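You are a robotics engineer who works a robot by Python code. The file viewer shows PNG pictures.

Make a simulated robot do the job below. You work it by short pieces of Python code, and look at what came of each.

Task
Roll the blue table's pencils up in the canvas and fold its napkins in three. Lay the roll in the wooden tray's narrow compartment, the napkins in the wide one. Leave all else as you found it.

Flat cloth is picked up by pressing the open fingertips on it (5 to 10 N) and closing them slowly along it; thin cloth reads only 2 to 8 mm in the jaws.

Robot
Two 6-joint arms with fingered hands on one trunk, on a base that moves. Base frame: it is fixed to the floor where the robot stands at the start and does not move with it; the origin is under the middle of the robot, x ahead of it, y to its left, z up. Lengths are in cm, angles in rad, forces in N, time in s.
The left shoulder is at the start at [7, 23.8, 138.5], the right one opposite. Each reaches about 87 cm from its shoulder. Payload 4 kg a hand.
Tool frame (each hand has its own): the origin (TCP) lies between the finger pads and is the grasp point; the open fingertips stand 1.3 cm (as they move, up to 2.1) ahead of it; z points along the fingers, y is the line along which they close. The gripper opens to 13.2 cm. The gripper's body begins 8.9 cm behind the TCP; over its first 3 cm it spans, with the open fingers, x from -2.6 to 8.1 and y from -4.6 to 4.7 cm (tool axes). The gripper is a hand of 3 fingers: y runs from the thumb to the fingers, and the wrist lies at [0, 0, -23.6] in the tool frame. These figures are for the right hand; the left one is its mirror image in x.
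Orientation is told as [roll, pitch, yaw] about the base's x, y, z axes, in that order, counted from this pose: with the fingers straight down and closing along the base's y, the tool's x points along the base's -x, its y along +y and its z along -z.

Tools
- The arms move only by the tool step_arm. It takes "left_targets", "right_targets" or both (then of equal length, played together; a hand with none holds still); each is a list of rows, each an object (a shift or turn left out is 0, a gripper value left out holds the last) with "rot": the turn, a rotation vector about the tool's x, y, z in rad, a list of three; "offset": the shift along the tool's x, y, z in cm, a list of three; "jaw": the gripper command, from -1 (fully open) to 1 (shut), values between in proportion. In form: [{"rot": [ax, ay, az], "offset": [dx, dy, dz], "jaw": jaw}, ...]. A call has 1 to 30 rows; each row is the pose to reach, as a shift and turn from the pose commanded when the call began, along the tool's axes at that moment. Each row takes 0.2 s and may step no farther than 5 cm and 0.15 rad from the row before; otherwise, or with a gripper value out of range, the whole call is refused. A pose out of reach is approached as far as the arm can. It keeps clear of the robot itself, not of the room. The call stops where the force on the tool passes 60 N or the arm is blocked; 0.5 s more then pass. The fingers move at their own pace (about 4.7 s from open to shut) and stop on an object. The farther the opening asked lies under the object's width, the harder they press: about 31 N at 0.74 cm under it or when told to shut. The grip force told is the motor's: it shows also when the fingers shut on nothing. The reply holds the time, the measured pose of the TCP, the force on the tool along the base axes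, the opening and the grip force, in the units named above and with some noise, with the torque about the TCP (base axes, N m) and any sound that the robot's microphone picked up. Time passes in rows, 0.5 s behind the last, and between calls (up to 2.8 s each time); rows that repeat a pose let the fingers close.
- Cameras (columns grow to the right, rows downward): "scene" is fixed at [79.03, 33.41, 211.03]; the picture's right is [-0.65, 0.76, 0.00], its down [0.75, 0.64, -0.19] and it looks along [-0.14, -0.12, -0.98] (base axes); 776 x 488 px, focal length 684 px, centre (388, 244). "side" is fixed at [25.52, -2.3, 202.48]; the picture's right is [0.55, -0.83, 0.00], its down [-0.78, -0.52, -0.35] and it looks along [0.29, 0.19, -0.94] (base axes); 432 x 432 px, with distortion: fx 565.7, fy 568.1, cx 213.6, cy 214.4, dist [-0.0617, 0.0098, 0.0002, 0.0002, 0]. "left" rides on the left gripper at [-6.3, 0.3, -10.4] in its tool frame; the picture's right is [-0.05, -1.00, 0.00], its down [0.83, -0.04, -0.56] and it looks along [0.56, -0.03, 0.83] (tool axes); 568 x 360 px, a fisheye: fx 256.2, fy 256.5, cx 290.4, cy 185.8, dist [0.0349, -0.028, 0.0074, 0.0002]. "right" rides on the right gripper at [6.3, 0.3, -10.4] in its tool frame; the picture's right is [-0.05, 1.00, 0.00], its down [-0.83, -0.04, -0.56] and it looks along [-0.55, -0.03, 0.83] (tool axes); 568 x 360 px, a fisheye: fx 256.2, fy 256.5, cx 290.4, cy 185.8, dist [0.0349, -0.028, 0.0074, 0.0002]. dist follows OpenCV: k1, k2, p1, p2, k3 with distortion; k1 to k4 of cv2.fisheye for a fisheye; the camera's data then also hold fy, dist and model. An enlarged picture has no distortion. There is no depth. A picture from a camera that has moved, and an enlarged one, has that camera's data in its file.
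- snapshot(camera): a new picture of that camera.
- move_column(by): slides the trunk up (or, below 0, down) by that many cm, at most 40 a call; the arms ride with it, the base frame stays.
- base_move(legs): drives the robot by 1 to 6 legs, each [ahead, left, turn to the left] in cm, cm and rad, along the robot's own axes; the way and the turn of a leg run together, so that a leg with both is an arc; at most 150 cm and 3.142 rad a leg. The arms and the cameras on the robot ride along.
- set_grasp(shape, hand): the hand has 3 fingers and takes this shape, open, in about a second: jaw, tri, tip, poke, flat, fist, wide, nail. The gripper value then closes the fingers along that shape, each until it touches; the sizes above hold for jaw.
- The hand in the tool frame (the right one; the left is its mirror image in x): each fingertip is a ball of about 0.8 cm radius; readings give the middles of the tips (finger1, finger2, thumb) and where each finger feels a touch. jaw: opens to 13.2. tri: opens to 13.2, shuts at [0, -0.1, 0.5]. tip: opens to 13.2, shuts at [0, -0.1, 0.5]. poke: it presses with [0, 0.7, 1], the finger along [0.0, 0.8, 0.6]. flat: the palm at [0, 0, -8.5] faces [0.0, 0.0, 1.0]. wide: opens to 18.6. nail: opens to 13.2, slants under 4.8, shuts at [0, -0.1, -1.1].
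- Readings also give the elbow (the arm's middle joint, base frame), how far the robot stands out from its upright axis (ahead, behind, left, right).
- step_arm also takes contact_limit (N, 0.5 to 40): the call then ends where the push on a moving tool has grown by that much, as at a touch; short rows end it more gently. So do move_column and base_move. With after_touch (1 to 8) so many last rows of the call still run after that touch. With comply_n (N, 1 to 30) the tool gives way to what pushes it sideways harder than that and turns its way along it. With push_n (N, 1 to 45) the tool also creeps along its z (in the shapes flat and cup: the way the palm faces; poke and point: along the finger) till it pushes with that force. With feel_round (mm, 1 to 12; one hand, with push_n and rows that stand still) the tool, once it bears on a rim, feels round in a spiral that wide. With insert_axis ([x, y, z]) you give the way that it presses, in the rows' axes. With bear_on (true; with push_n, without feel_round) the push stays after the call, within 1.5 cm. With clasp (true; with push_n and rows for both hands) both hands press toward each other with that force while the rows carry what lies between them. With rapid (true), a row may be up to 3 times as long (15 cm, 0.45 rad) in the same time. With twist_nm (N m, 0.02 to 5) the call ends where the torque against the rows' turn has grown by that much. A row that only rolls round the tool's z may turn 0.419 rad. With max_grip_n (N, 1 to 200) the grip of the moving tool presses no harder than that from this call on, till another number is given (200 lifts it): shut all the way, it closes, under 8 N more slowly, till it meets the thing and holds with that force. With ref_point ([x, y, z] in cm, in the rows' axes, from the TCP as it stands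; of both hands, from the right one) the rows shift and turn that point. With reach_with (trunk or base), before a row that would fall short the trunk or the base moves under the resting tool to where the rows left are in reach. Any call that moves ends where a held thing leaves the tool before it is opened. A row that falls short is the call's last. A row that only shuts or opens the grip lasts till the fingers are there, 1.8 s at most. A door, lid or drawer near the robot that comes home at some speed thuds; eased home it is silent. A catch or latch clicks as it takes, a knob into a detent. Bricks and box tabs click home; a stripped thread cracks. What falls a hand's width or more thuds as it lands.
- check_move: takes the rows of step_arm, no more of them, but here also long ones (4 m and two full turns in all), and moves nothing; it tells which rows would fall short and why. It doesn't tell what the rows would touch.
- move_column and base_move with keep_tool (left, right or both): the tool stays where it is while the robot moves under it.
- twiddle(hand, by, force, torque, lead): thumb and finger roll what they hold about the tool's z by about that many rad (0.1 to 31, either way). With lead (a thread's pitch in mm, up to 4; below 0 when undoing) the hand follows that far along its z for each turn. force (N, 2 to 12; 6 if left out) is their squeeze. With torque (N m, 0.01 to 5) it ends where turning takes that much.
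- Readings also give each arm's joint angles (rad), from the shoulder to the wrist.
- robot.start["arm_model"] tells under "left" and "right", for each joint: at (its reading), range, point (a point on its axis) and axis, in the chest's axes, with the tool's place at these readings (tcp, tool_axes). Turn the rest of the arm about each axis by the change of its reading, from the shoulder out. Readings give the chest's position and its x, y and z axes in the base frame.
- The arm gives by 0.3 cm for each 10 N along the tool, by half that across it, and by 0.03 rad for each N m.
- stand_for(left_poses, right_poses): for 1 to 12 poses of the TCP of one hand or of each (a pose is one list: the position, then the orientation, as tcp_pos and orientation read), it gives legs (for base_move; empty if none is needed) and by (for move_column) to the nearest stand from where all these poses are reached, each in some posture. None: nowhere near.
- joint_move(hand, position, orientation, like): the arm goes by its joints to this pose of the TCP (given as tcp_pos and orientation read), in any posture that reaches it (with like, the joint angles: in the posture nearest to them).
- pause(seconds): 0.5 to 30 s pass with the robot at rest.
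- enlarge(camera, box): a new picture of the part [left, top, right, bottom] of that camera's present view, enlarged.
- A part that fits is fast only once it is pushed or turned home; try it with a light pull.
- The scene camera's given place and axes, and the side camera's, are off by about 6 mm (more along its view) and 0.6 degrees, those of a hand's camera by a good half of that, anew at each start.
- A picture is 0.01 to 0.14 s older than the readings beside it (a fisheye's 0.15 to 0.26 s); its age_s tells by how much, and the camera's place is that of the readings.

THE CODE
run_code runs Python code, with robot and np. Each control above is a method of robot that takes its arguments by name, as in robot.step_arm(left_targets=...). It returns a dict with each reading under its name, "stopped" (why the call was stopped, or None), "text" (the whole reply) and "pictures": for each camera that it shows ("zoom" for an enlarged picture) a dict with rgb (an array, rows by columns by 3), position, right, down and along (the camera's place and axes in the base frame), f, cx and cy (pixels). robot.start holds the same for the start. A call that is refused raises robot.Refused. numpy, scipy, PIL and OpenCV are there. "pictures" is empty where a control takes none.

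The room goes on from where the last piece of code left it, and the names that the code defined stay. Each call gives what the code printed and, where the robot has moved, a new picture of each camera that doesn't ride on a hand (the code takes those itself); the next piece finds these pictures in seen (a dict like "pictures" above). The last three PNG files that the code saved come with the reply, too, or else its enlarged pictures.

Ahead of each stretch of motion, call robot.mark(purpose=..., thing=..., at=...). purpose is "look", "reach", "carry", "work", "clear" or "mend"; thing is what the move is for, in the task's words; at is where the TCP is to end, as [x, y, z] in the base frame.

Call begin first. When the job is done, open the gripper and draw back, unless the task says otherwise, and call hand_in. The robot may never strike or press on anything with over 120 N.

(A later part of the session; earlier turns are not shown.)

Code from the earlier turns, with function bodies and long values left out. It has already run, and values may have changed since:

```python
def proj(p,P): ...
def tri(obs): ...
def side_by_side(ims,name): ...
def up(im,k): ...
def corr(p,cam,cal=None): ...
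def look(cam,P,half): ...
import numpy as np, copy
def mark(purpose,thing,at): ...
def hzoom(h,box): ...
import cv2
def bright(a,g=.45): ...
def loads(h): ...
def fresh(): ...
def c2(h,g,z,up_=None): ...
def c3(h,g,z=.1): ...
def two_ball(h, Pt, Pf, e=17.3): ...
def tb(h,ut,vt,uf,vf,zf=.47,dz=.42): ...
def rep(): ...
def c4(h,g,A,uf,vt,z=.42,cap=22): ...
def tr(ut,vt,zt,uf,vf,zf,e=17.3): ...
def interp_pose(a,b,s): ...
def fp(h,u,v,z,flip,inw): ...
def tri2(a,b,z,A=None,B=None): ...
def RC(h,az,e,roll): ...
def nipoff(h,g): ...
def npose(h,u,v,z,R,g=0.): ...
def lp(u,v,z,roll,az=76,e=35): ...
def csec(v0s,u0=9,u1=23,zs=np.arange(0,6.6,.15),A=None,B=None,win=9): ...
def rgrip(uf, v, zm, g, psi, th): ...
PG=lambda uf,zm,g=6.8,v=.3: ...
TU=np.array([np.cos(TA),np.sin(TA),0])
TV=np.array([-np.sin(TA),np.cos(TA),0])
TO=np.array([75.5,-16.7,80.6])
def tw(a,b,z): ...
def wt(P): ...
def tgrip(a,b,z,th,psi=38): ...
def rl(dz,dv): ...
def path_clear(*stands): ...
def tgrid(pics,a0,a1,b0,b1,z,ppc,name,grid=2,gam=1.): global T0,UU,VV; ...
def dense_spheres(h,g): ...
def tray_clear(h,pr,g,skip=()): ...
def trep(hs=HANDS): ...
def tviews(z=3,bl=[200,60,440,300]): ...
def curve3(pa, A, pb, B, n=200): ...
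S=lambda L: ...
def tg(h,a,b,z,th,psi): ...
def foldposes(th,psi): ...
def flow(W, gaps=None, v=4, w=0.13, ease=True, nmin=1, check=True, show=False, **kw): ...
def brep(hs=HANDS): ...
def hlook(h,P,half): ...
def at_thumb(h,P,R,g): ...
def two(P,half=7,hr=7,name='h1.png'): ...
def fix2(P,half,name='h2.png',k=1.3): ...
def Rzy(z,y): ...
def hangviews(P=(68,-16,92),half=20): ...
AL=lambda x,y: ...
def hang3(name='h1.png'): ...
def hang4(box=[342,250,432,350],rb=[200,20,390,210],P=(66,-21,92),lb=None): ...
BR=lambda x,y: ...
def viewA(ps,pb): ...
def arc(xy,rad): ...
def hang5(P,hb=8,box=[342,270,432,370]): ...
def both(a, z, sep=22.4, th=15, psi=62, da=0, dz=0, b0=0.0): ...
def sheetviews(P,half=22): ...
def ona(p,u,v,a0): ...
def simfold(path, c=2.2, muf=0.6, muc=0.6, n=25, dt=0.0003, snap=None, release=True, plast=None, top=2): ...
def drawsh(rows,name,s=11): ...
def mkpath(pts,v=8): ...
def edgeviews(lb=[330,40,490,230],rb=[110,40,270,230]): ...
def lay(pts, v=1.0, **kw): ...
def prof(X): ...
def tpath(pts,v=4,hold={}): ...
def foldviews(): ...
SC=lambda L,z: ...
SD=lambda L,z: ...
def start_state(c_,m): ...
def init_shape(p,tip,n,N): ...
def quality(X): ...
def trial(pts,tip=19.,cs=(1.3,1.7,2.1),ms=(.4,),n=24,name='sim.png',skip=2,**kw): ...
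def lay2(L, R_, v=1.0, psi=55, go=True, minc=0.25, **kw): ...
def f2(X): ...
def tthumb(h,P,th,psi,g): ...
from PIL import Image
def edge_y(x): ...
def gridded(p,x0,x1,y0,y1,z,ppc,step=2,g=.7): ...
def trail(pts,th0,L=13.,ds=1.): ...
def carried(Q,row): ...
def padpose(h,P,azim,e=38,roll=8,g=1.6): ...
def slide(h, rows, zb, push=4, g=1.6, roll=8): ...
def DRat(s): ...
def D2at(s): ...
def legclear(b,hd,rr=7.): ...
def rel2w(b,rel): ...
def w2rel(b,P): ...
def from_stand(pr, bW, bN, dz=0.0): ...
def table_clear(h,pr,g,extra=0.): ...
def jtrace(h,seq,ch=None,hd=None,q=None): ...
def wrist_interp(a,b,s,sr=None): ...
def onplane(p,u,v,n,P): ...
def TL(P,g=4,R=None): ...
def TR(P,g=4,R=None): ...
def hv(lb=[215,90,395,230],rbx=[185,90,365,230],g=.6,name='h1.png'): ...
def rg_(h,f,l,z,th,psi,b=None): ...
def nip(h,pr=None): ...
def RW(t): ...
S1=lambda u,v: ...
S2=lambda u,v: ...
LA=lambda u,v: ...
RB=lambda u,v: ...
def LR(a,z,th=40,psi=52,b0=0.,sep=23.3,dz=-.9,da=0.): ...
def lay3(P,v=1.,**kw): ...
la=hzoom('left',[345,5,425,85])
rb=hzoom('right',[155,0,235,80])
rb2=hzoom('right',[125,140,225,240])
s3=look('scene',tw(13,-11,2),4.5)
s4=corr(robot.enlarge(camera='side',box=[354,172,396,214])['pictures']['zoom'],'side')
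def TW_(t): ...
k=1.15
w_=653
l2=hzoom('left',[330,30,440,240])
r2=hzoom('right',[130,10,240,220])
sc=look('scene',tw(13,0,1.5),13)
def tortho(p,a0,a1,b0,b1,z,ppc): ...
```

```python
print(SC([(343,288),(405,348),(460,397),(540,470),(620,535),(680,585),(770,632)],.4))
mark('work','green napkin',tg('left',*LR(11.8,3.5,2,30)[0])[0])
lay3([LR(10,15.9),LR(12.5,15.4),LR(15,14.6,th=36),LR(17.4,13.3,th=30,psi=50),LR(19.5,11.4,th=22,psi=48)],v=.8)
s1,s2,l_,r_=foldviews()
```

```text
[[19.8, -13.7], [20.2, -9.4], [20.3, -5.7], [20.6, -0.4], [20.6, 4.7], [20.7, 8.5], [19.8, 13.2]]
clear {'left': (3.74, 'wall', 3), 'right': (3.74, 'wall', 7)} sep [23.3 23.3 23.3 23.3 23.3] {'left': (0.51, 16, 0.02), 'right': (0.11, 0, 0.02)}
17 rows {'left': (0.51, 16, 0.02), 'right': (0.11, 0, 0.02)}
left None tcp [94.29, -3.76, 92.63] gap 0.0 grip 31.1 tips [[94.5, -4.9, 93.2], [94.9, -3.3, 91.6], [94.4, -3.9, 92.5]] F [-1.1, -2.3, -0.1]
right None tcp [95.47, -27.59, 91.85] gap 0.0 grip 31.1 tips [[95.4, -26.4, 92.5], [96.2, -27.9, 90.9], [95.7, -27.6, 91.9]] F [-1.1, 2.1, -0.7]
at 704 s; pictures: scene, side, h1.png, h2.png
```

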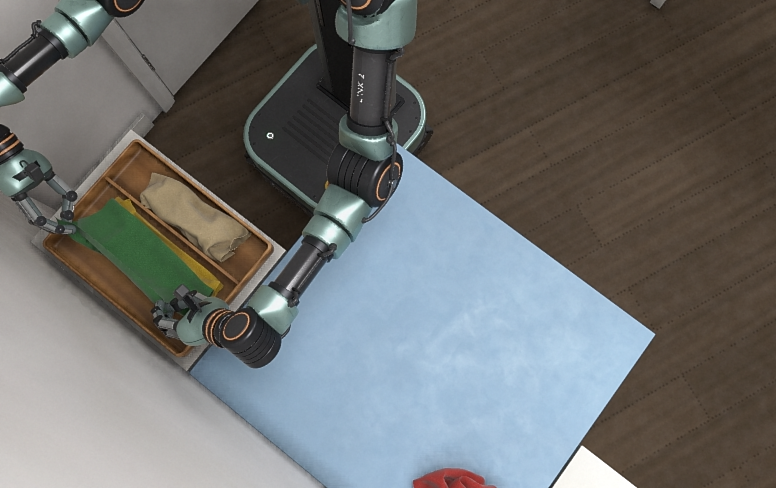

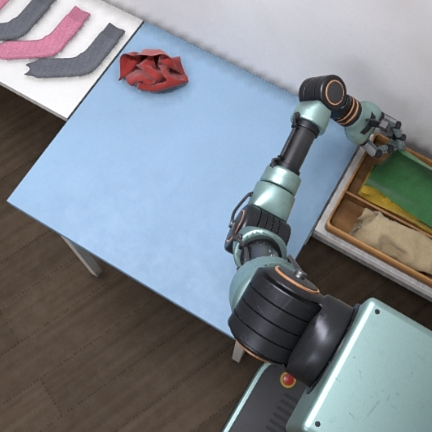

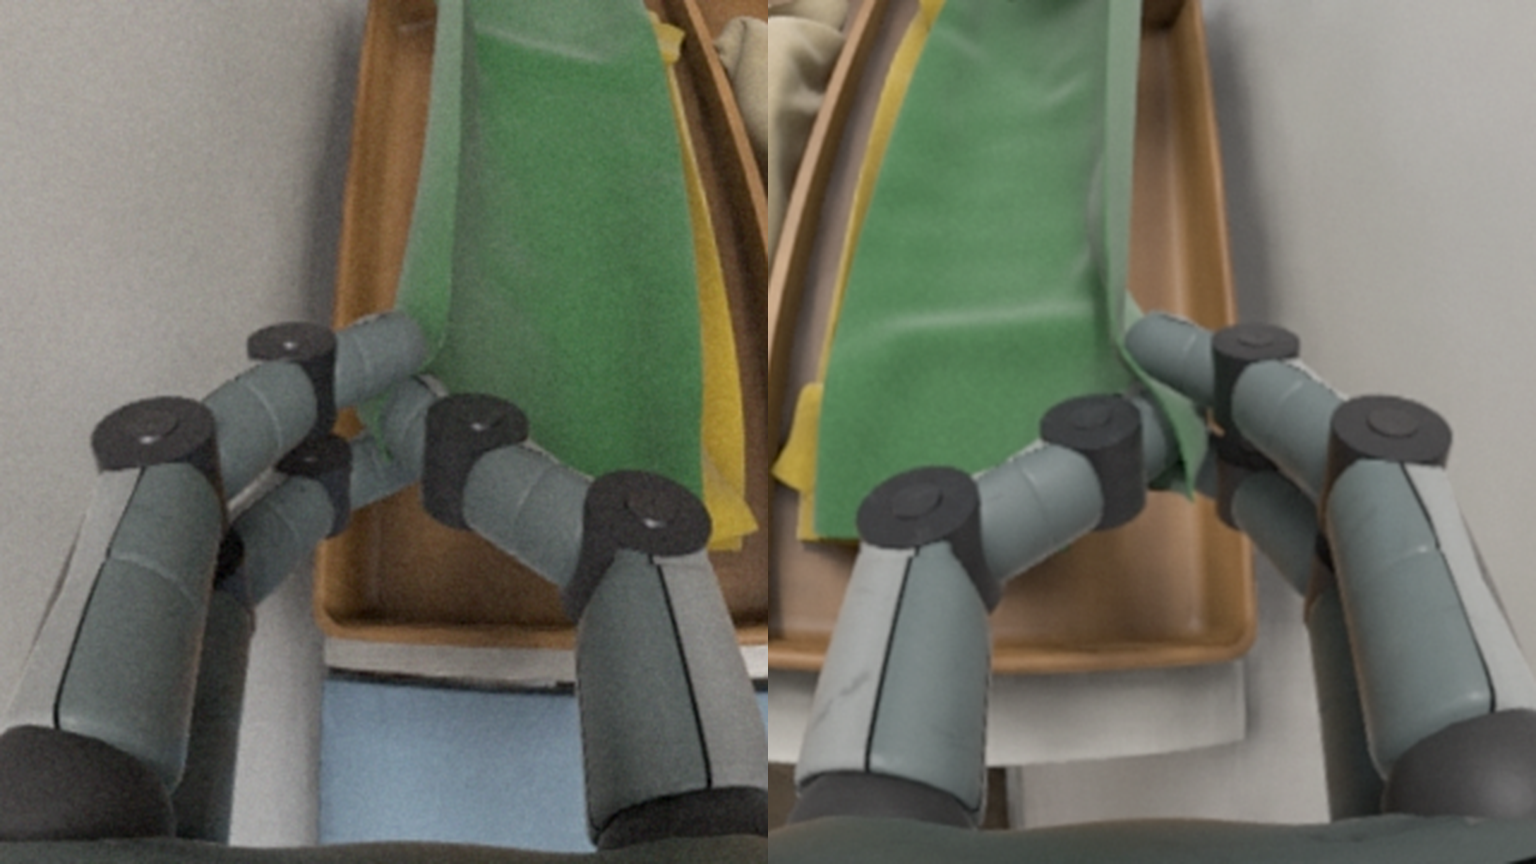

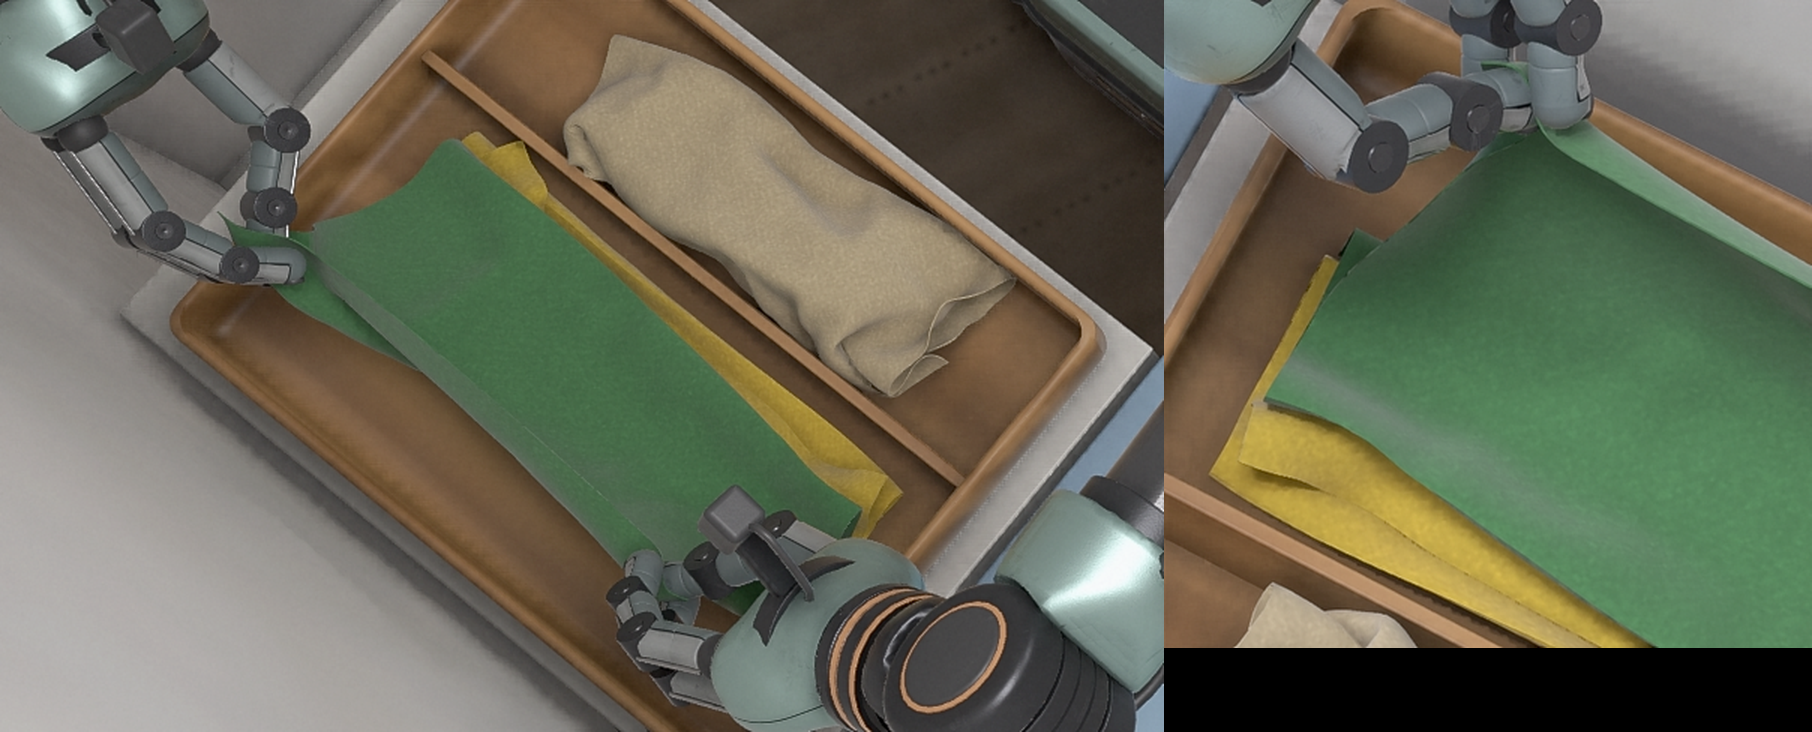

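```python
print(SC([(460,139),(545,210),(620,278),(700,360),(760,425),(815,480),(860,512)],1.5))
print(SD([(1264,402),(1340,425),(1400,475),(1500,548),(1650,640)],1.8))
print('left end',TW_(tri([(s1,860/1.5,512/1.5),(s2,100/1.5,402/1.5)])))
print('left corner of layer 1',SD([(1357,230),(1380,243)],.4))
l2=hzoom('left',[290,0,440,240]); r2=hzoom('right',[130,0,280,240])
Image.fromarray(np.vstack([bright(tortho(p,8,22,-16,16,1.5,36),.75) for p in(s1,l2,r2)])).save('h1.png')
```

```text
[[10.9, -13.7], [11.0, -8.1], [11.3, -3.1], [12.0, 2.5], [12.6, 6.8], [13.0, 10.6], [12.8, 13.2]]
[[13.1, 13.5], [13.6, 11.3], [13.0, 9.1], [12.4, 5.7], [11.9, 0.8]]
left end ([12.8, 13.5, 2.4], [0.03, 0.03])
left corner of layer 1 [[20.3, 13.5], [20.3, 12.7]]
at 704 s; pictures: h1.png
```

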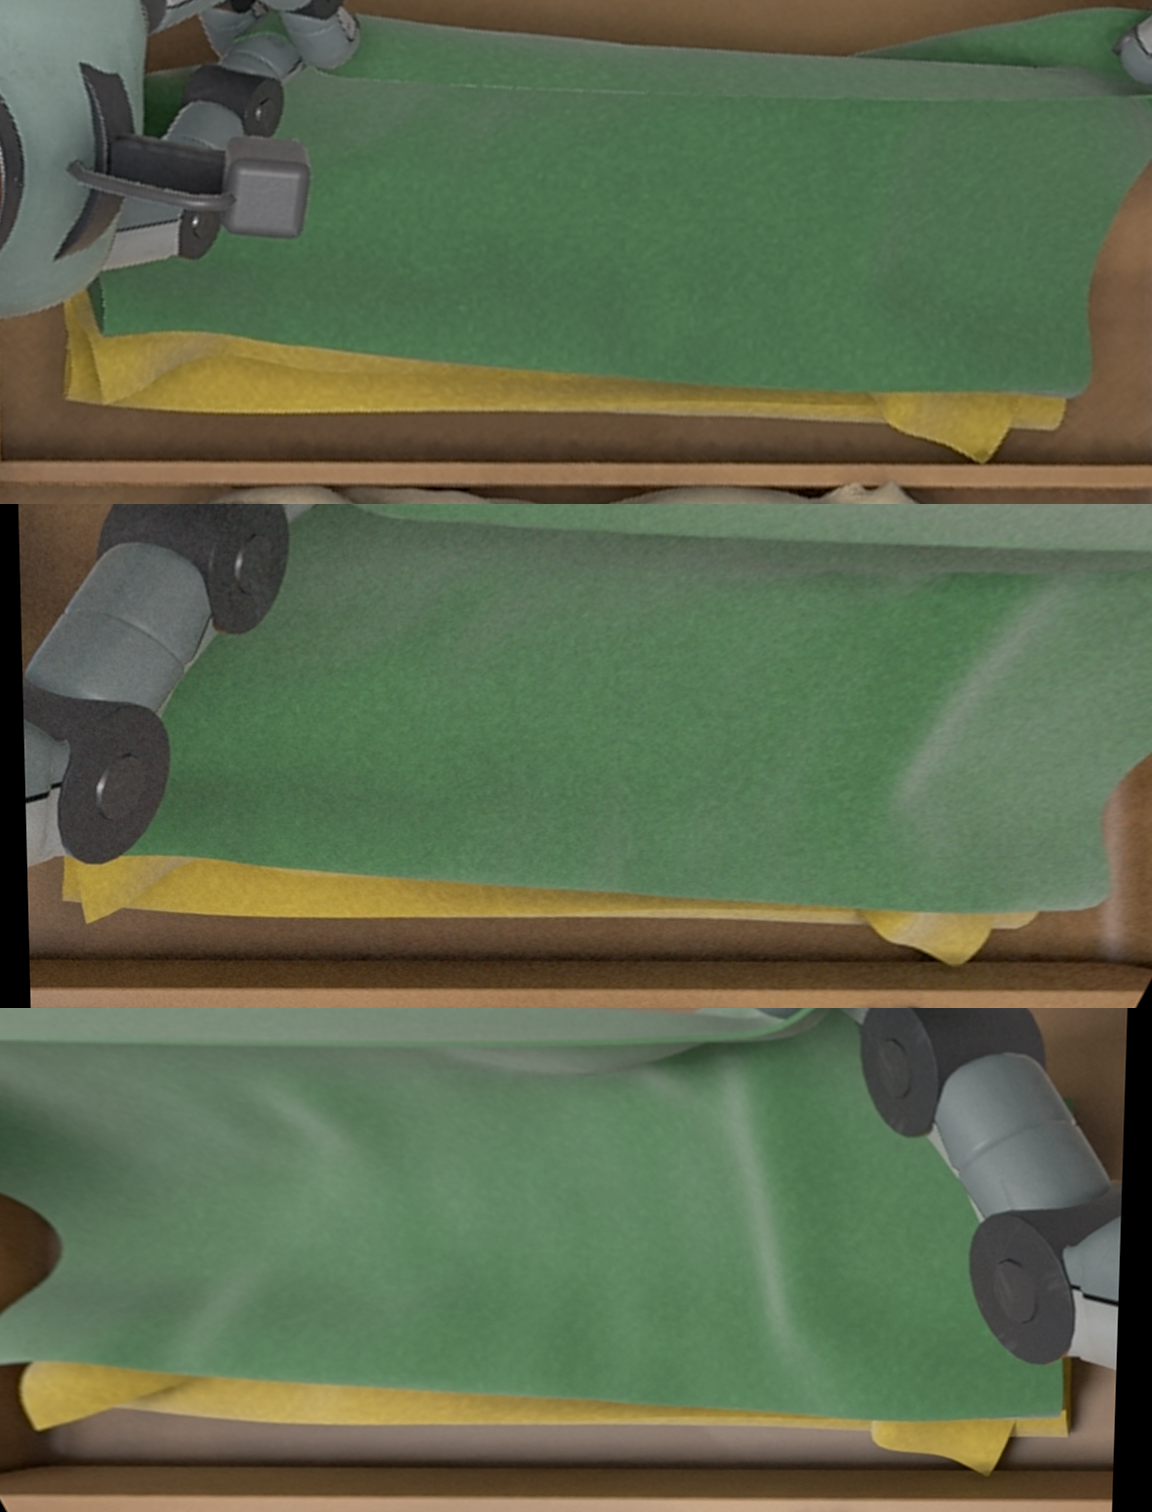

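```python
def pair(L,R_,th,psi,sep=23.3,b0=0.):
    # L,R_: (a,z) of the two nips; their distance is kept at sep
    w=np.sqrt(sep**2-(L[0]-R_[0])**2-(L[1]-R_[1])**2)/2
    return (L[0],b0+w,L[1],th,psi),(R_[0],b0-w,R_[1],th,psi)
lay3([pair((20.5,10.6),(20.1,9.2),16,48),pair((20.9,9.2),(20.1,7.6),12,48),pair((19,7.2),(18.4,6.0),12,49),pair((16.8,5.1),(16.5,4.2),12,50)],v=.65)
s1,s2,l_,r_=foldviews()
```

```text
clear {'left': (1.79, 'wall', 3), 'right': (1.8, 'rend', 32)} sep [23.3 23.3 23.3 23.3] {'left': (0.47, 5, 0.01), 'right': (0.14, 0, 0.0)}
16 rows {'left': (0.47, 5, 0.01), 'right': (0.14, 0, 0.0)}
left None tcp [91.68, -3.92, 85.95] gap 0.0 grip 30.9 tips [[92.0, -5.1, 86.5], [92.1, -3.5, 84.8], [91.7, -4.0, 85.8]] F [-0.7, -2.6, 0.2]
right None tcp [92.51, -27.74, 84.98] gap 0.0 grip 30.4 tips [[92.6, -26.5, 85.6], [93.0, -28.0, 83.9], [92.7, -27.7, 85.0]] F [-0.5, 2.5, -0.5]
at 707 s; pictures: scene, side, h1.png, h2.png
```

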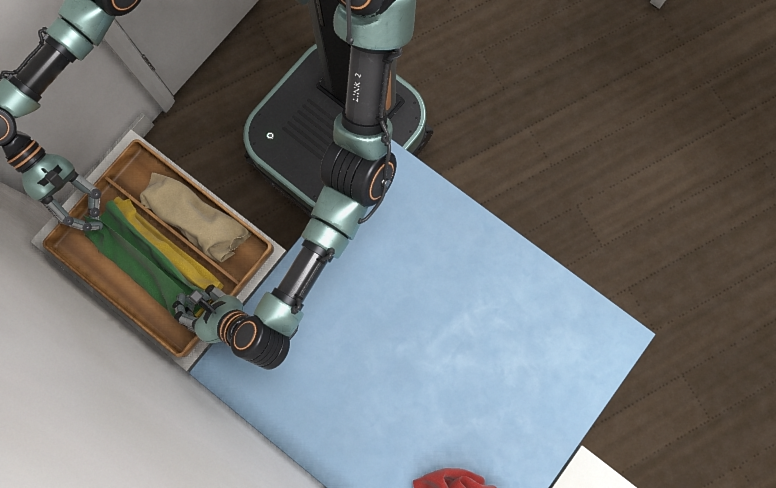

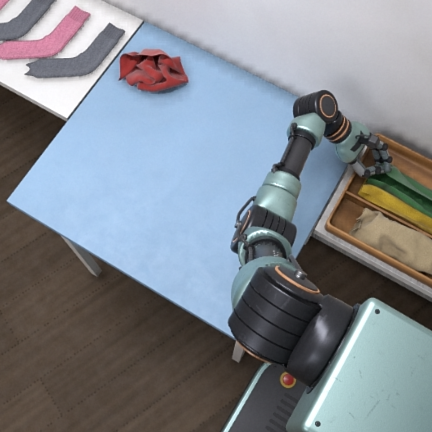

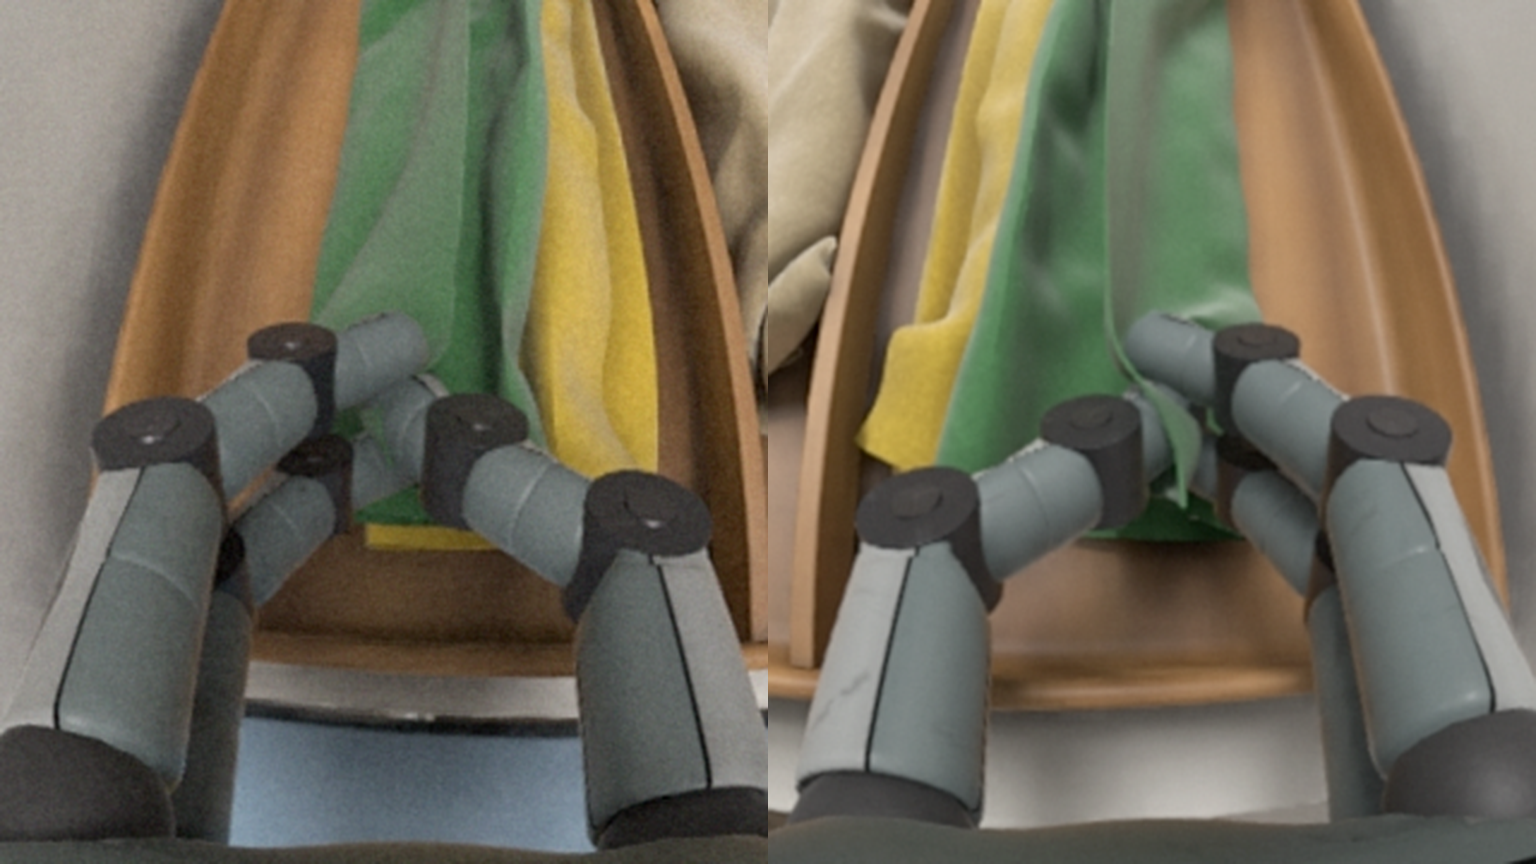

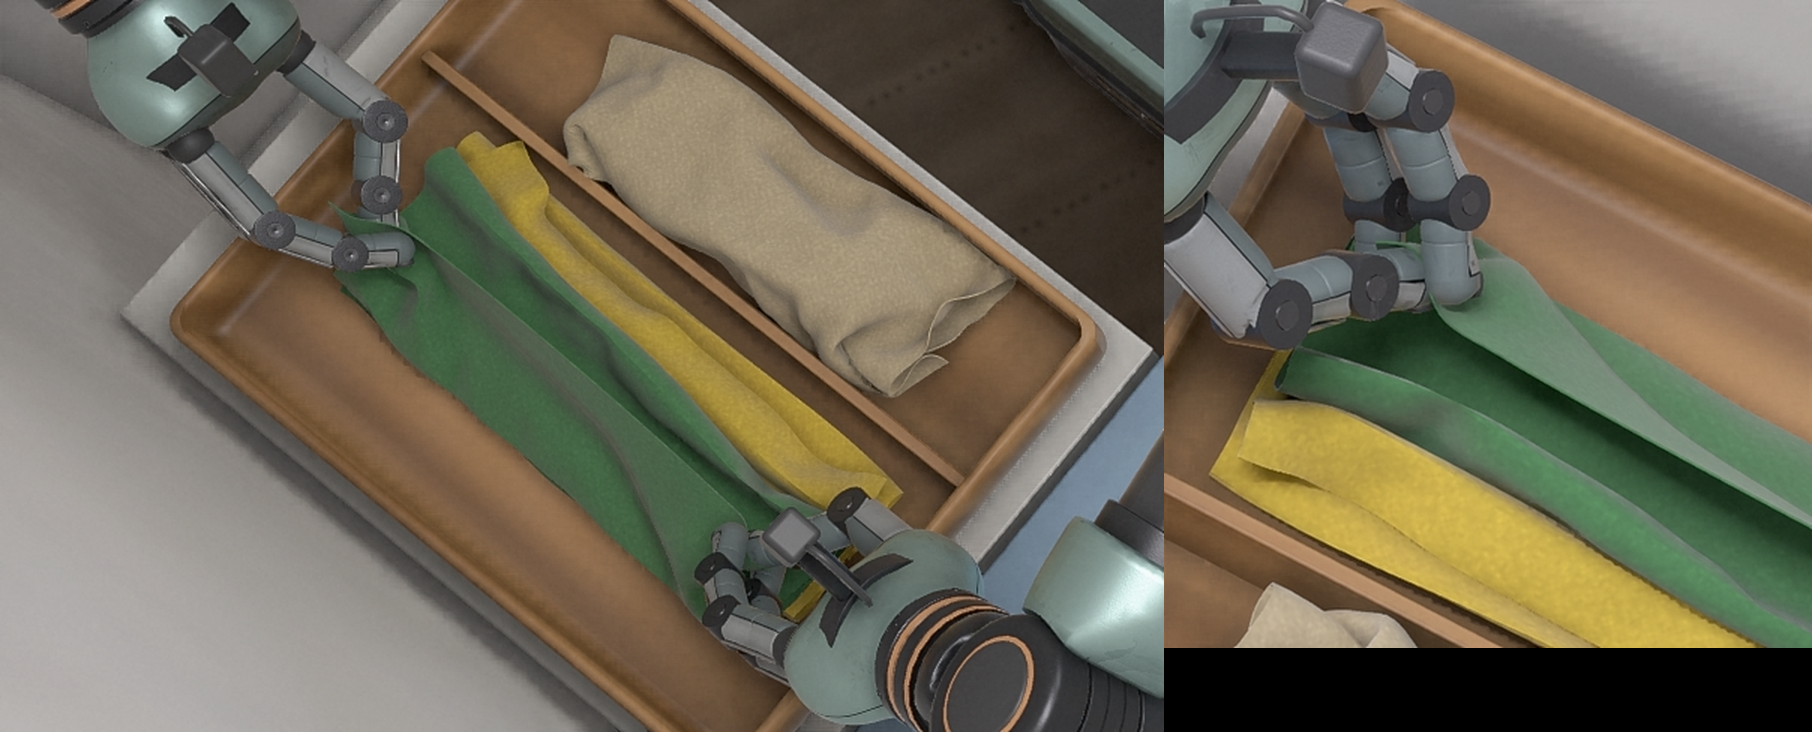

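```python
print('f1 scene',SC([(455,147),(510,222),(570,285),(630,342),(690,400),(750,468),(800,505)],2))
print('f2',SC([(343,290),(395,350),(460,402),(540,472),(620,545),(690,612)],.8))
print('f1 side crest',SD([(1290,349),(1380,368),(1480,412),(1600,485),(1740,590)],2.5),'foot',SD([(1280,392),(1400,430),(1550,505),(1700,605)],1.2))
l2=hzoom('left',[230,0,400,170]); r2=hzoom('right',[170,0,340,170])
side_by_side([up(bright(l2['rgb'],.7),1.6),up(bright(r2['rgb'],.7),1.6)],'h1.png')
s4=corr(robot.enlarge(camera='side',box=[356,165,400,209])['pictures']['zoom'],'side'); s3=look('scene',tw(14,-11,2),5)
side_by_side([up(bright(s3['rgb'],.7),1.4),up(bright(s4['rgb'],.6),1.8)],'h2.png')
```

```text
f1 scene [[11.3, -13.4], [12.4, -8.8], [13.0, -4.5], [13.3, -0.5], [13.7, 3.6], [14.4, 8.0], [14.3, 10.9]]
f2 [[19.9, -13.4], [20.5, -9.5], [20.5, -5.4], [20.7, -0.2], [20.9, 5.1], [21.3, 9.8]]
f1 side crest [[14.6, 13.6], [15.4, 11.1], [15.6, 8.0], [15.3, 4.1], [14.3, -0.7]] foot [[13.9, 13.2], [14.6, 9.7], [14.6, 5.0], [14.0, -0.0]]
at 707 s; pictures: h1.png, h2.png
```

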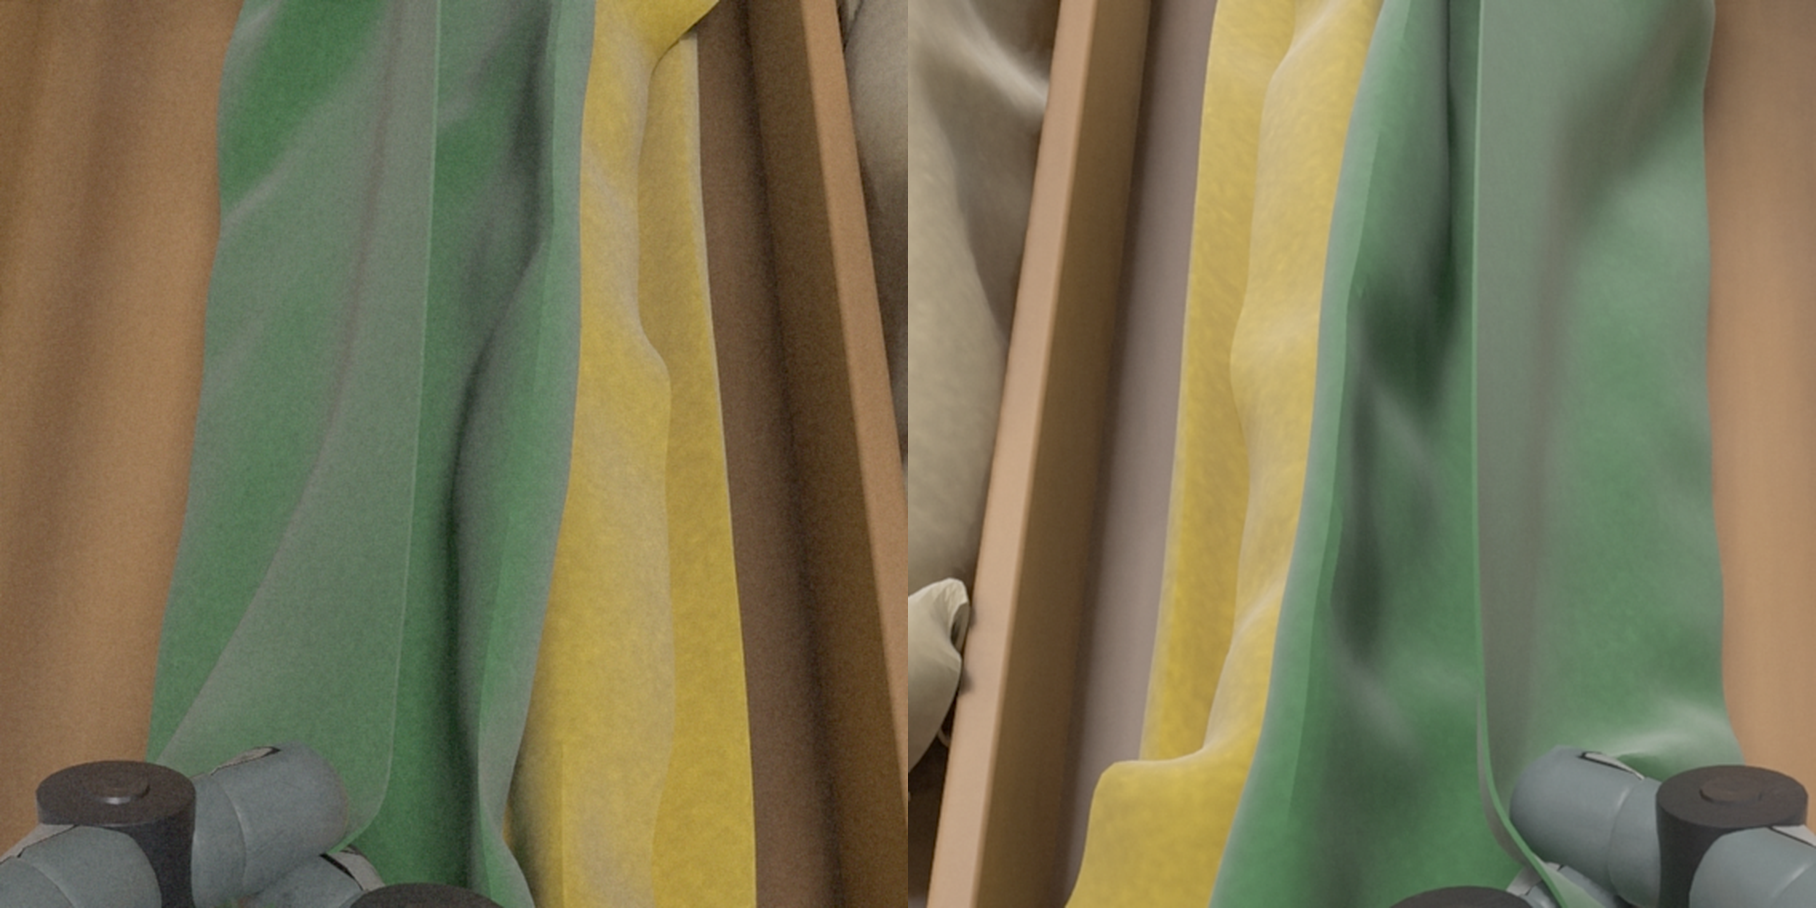

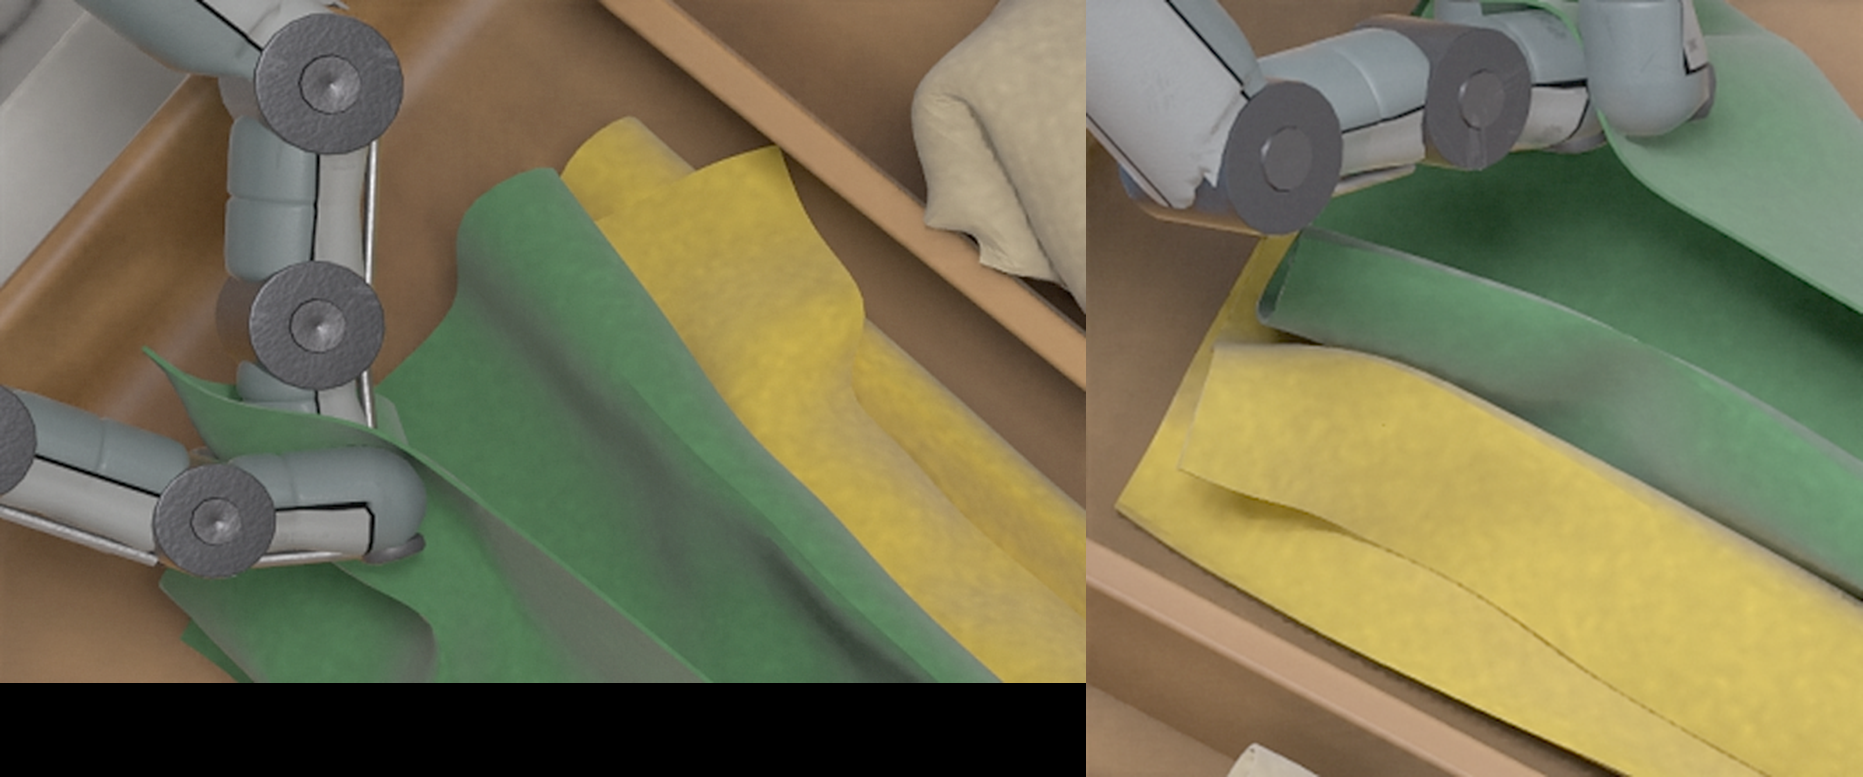

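```python
lay3([pair((15,4.0),(14.9,3.2),12,50),pair((13.1,3.7),(13.3,2.9),12,50)],v=.55)
s1,s2,l_,r_=foldviews()
s4=corr(robot.enlarge(camera='side',box=[356,165,400,209])['pictures']['zoom'],'side')
```

```text
clear {'left': (1.35, 'div', 35), 'right': (0.76, 'div', 36)} sep [23.3 23.3] {'left': (0.48, 5, 0.01), 'right': (0.13, 8, 0.01)}
9 rows {'left': (0.48, 5, 0.01), 'right': (0.13, 8, 0.01)}
left None tcp [88.0, -4.13, 84.53] gap 0.0 grip 31.1 tips [[88.4, -5.3, 85.1], [88.4, -3.7, 83.3], [88.1, -4.2, 84.4]] F [-0.4, -2.6, 0.2]
right None tcp [89.28, -27.89, 83.73] gap 0.0 grip 31.0 tips [[89.4, -26.7, 84.4], [89.8, -28.1, 82.6], [89.5, -27.9, 83.7]] F [-0.8, 2.3, -0.9]
at 710 s; pictures: scene, side, h1.png, h2.png
```

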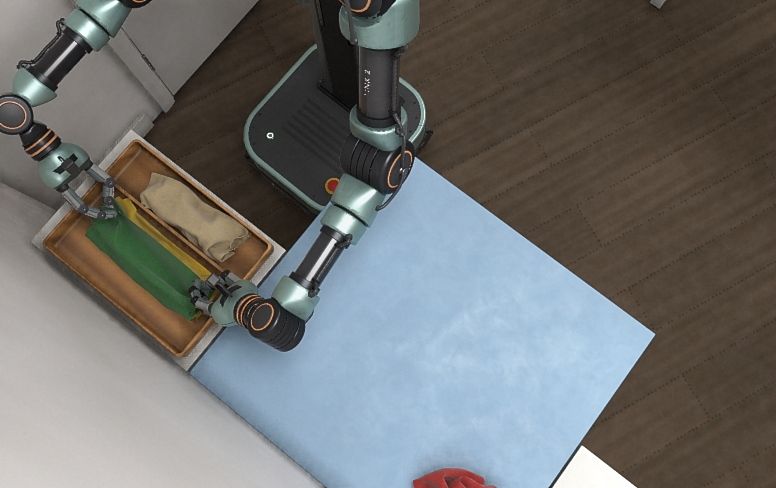

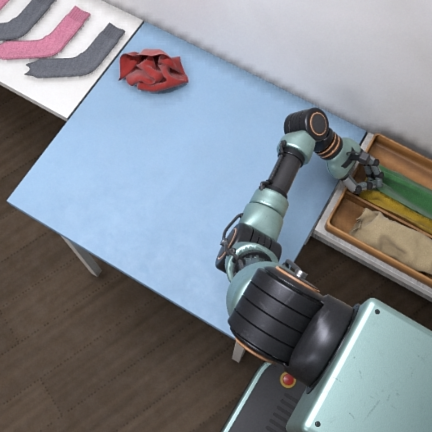

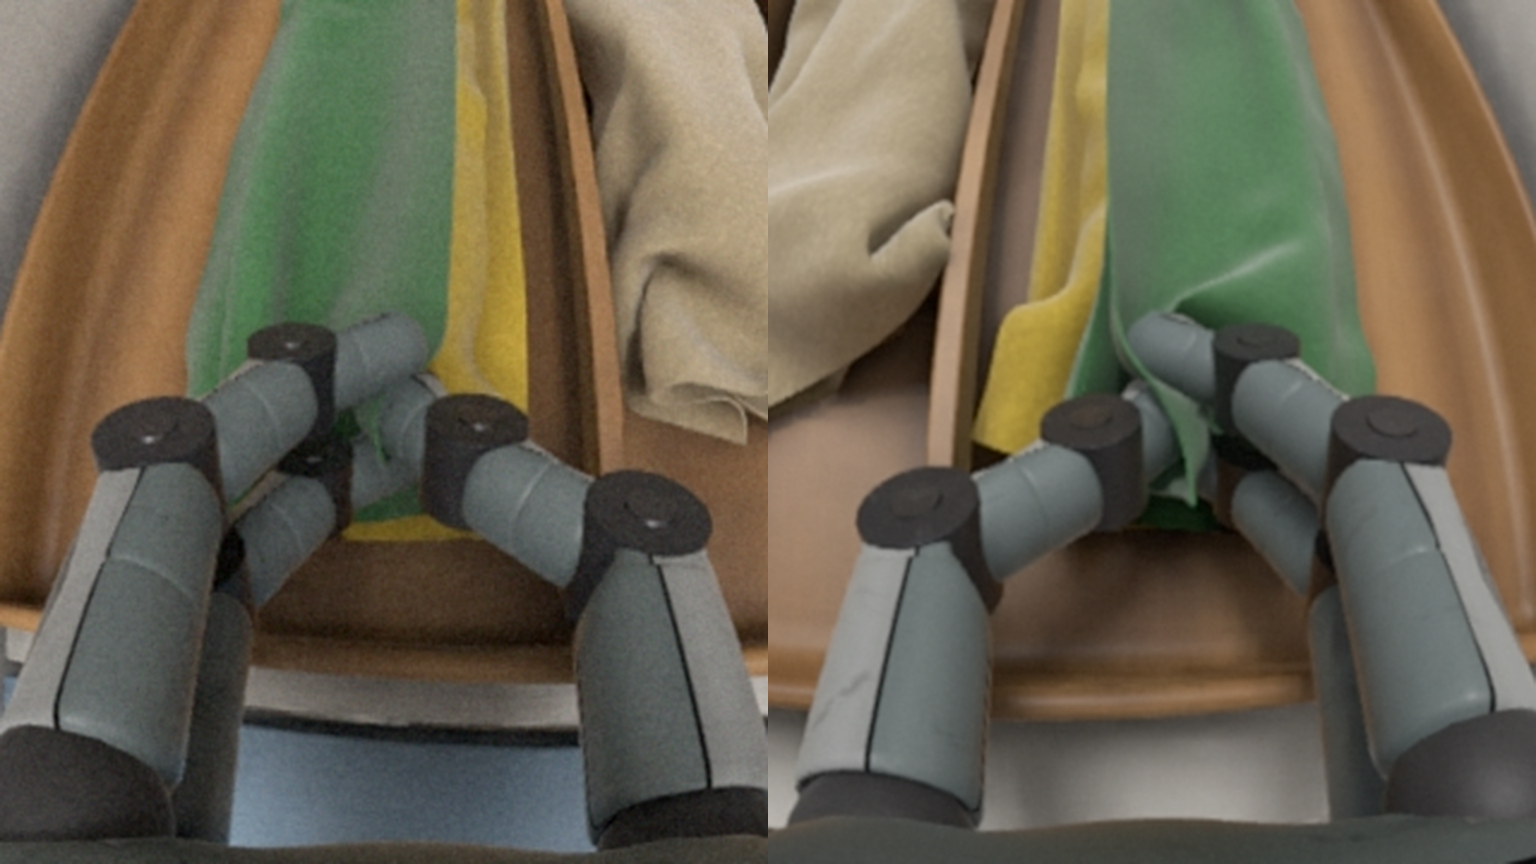

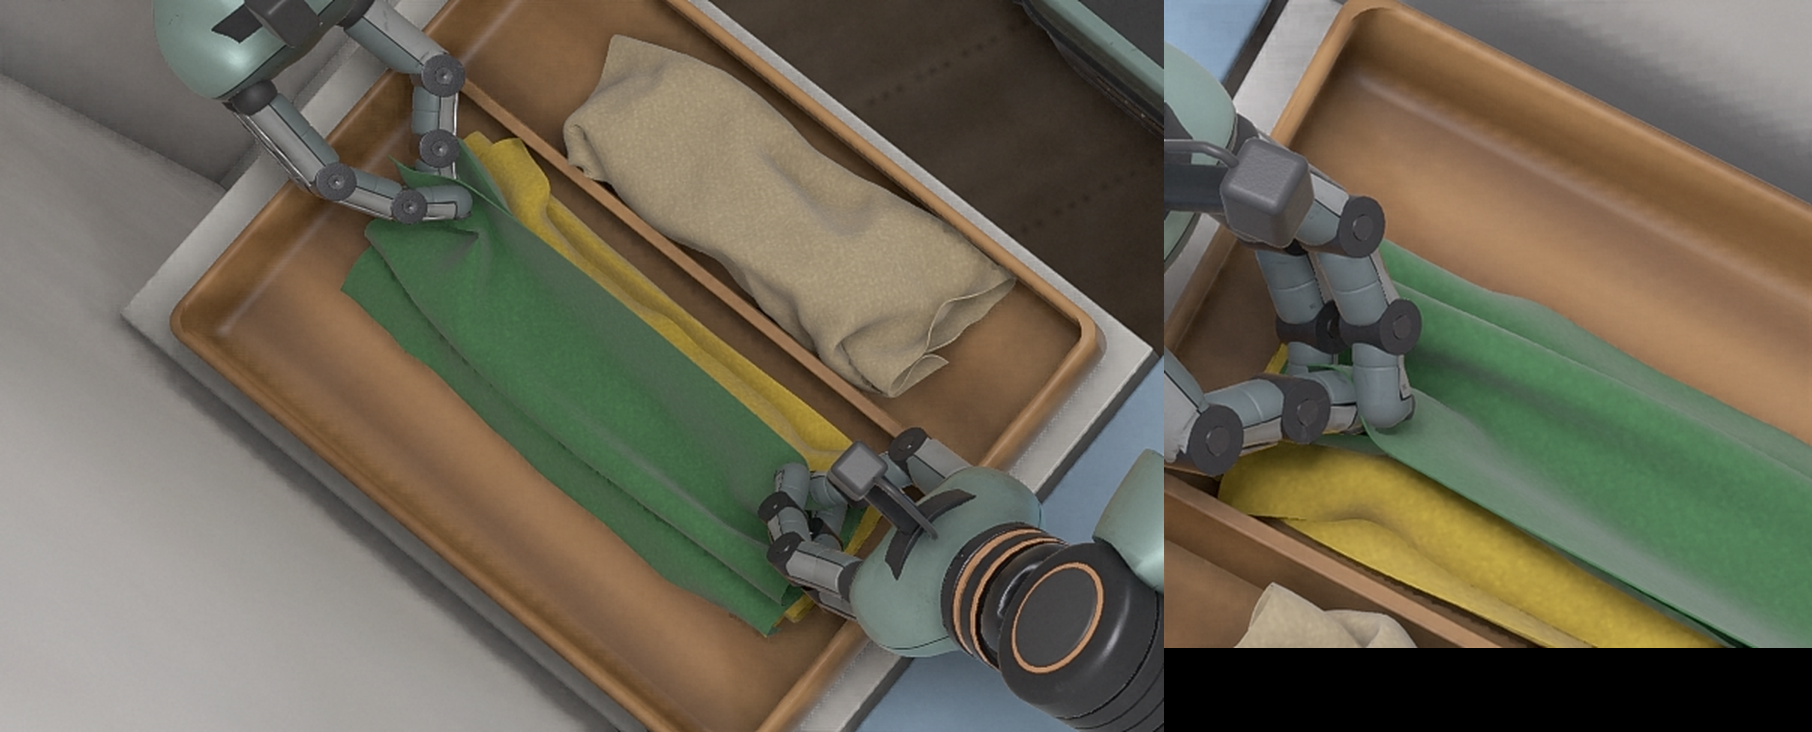

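```python
print('edge',SC([(343,290),(410,354),(460,397),(540,472),(620,540),(700,597),(766,634)],.3))
print('f2',SC([(365,230),(405,290),(450,350),(530,425),(620,490),(700,550),(782,605)],1.))
print('top edge',SC([(500,205),(600,290),(700,375),(790,455)],3.8),SD([(1400,460),(1550,538),(1750,645)],3.8))
print('top edge 3D',[TW_(tri([(s1,u/1.5,v/1.5),(s2,(u2-1164)/1.5,v2/1.5)])) for (u,v),(u2,v2) in [((790,455),(1425,475)),((700,375),(1600,565))]])
s3=look('scene',tw(15,0,2),10); l2=hzoom('left',[270,0,420,200]); r2=hzoom('right',[150,0,300,200])
side_by_side([up(bright(l2['rgb'],.6),1.6),up(bright(r2['rgb'],.6),1.6)],'h1.png')
side_by_side([up(bright(s3['rgb'],.7),1.45),up(bright(s4['rgb'],.55),1.8)],'h2.png')
```

```text
edge [[19.9, -13.7], [20.3, -9.0], [20.4, -5.8], [20.7, -0.3], [20.8, 4.8], [20.6, 9.6], [20.0, 13.1]]
f2 [[17.0, -14.5], [18.0, -11.0], [18.9, -7.4], [19.2, -1.9], [19.0, 3.5], [18.8, 8.3], [18.4, 13.0]]
top edge [[12.0, -8.9], [12.2, -2.5], [12.4, 3.8], [12.7, 9.6]] [[12.4, 9.4], [12.3, 4.8], [12.2, -1.4]]
top edge 3D [([12.9, 8.8, 2.3], [0.32, 0.32]), ([12.5, 3.4, 3.1], [0.23, 0.23])]
at 710 s; pictures: h1.png, h2.png
```

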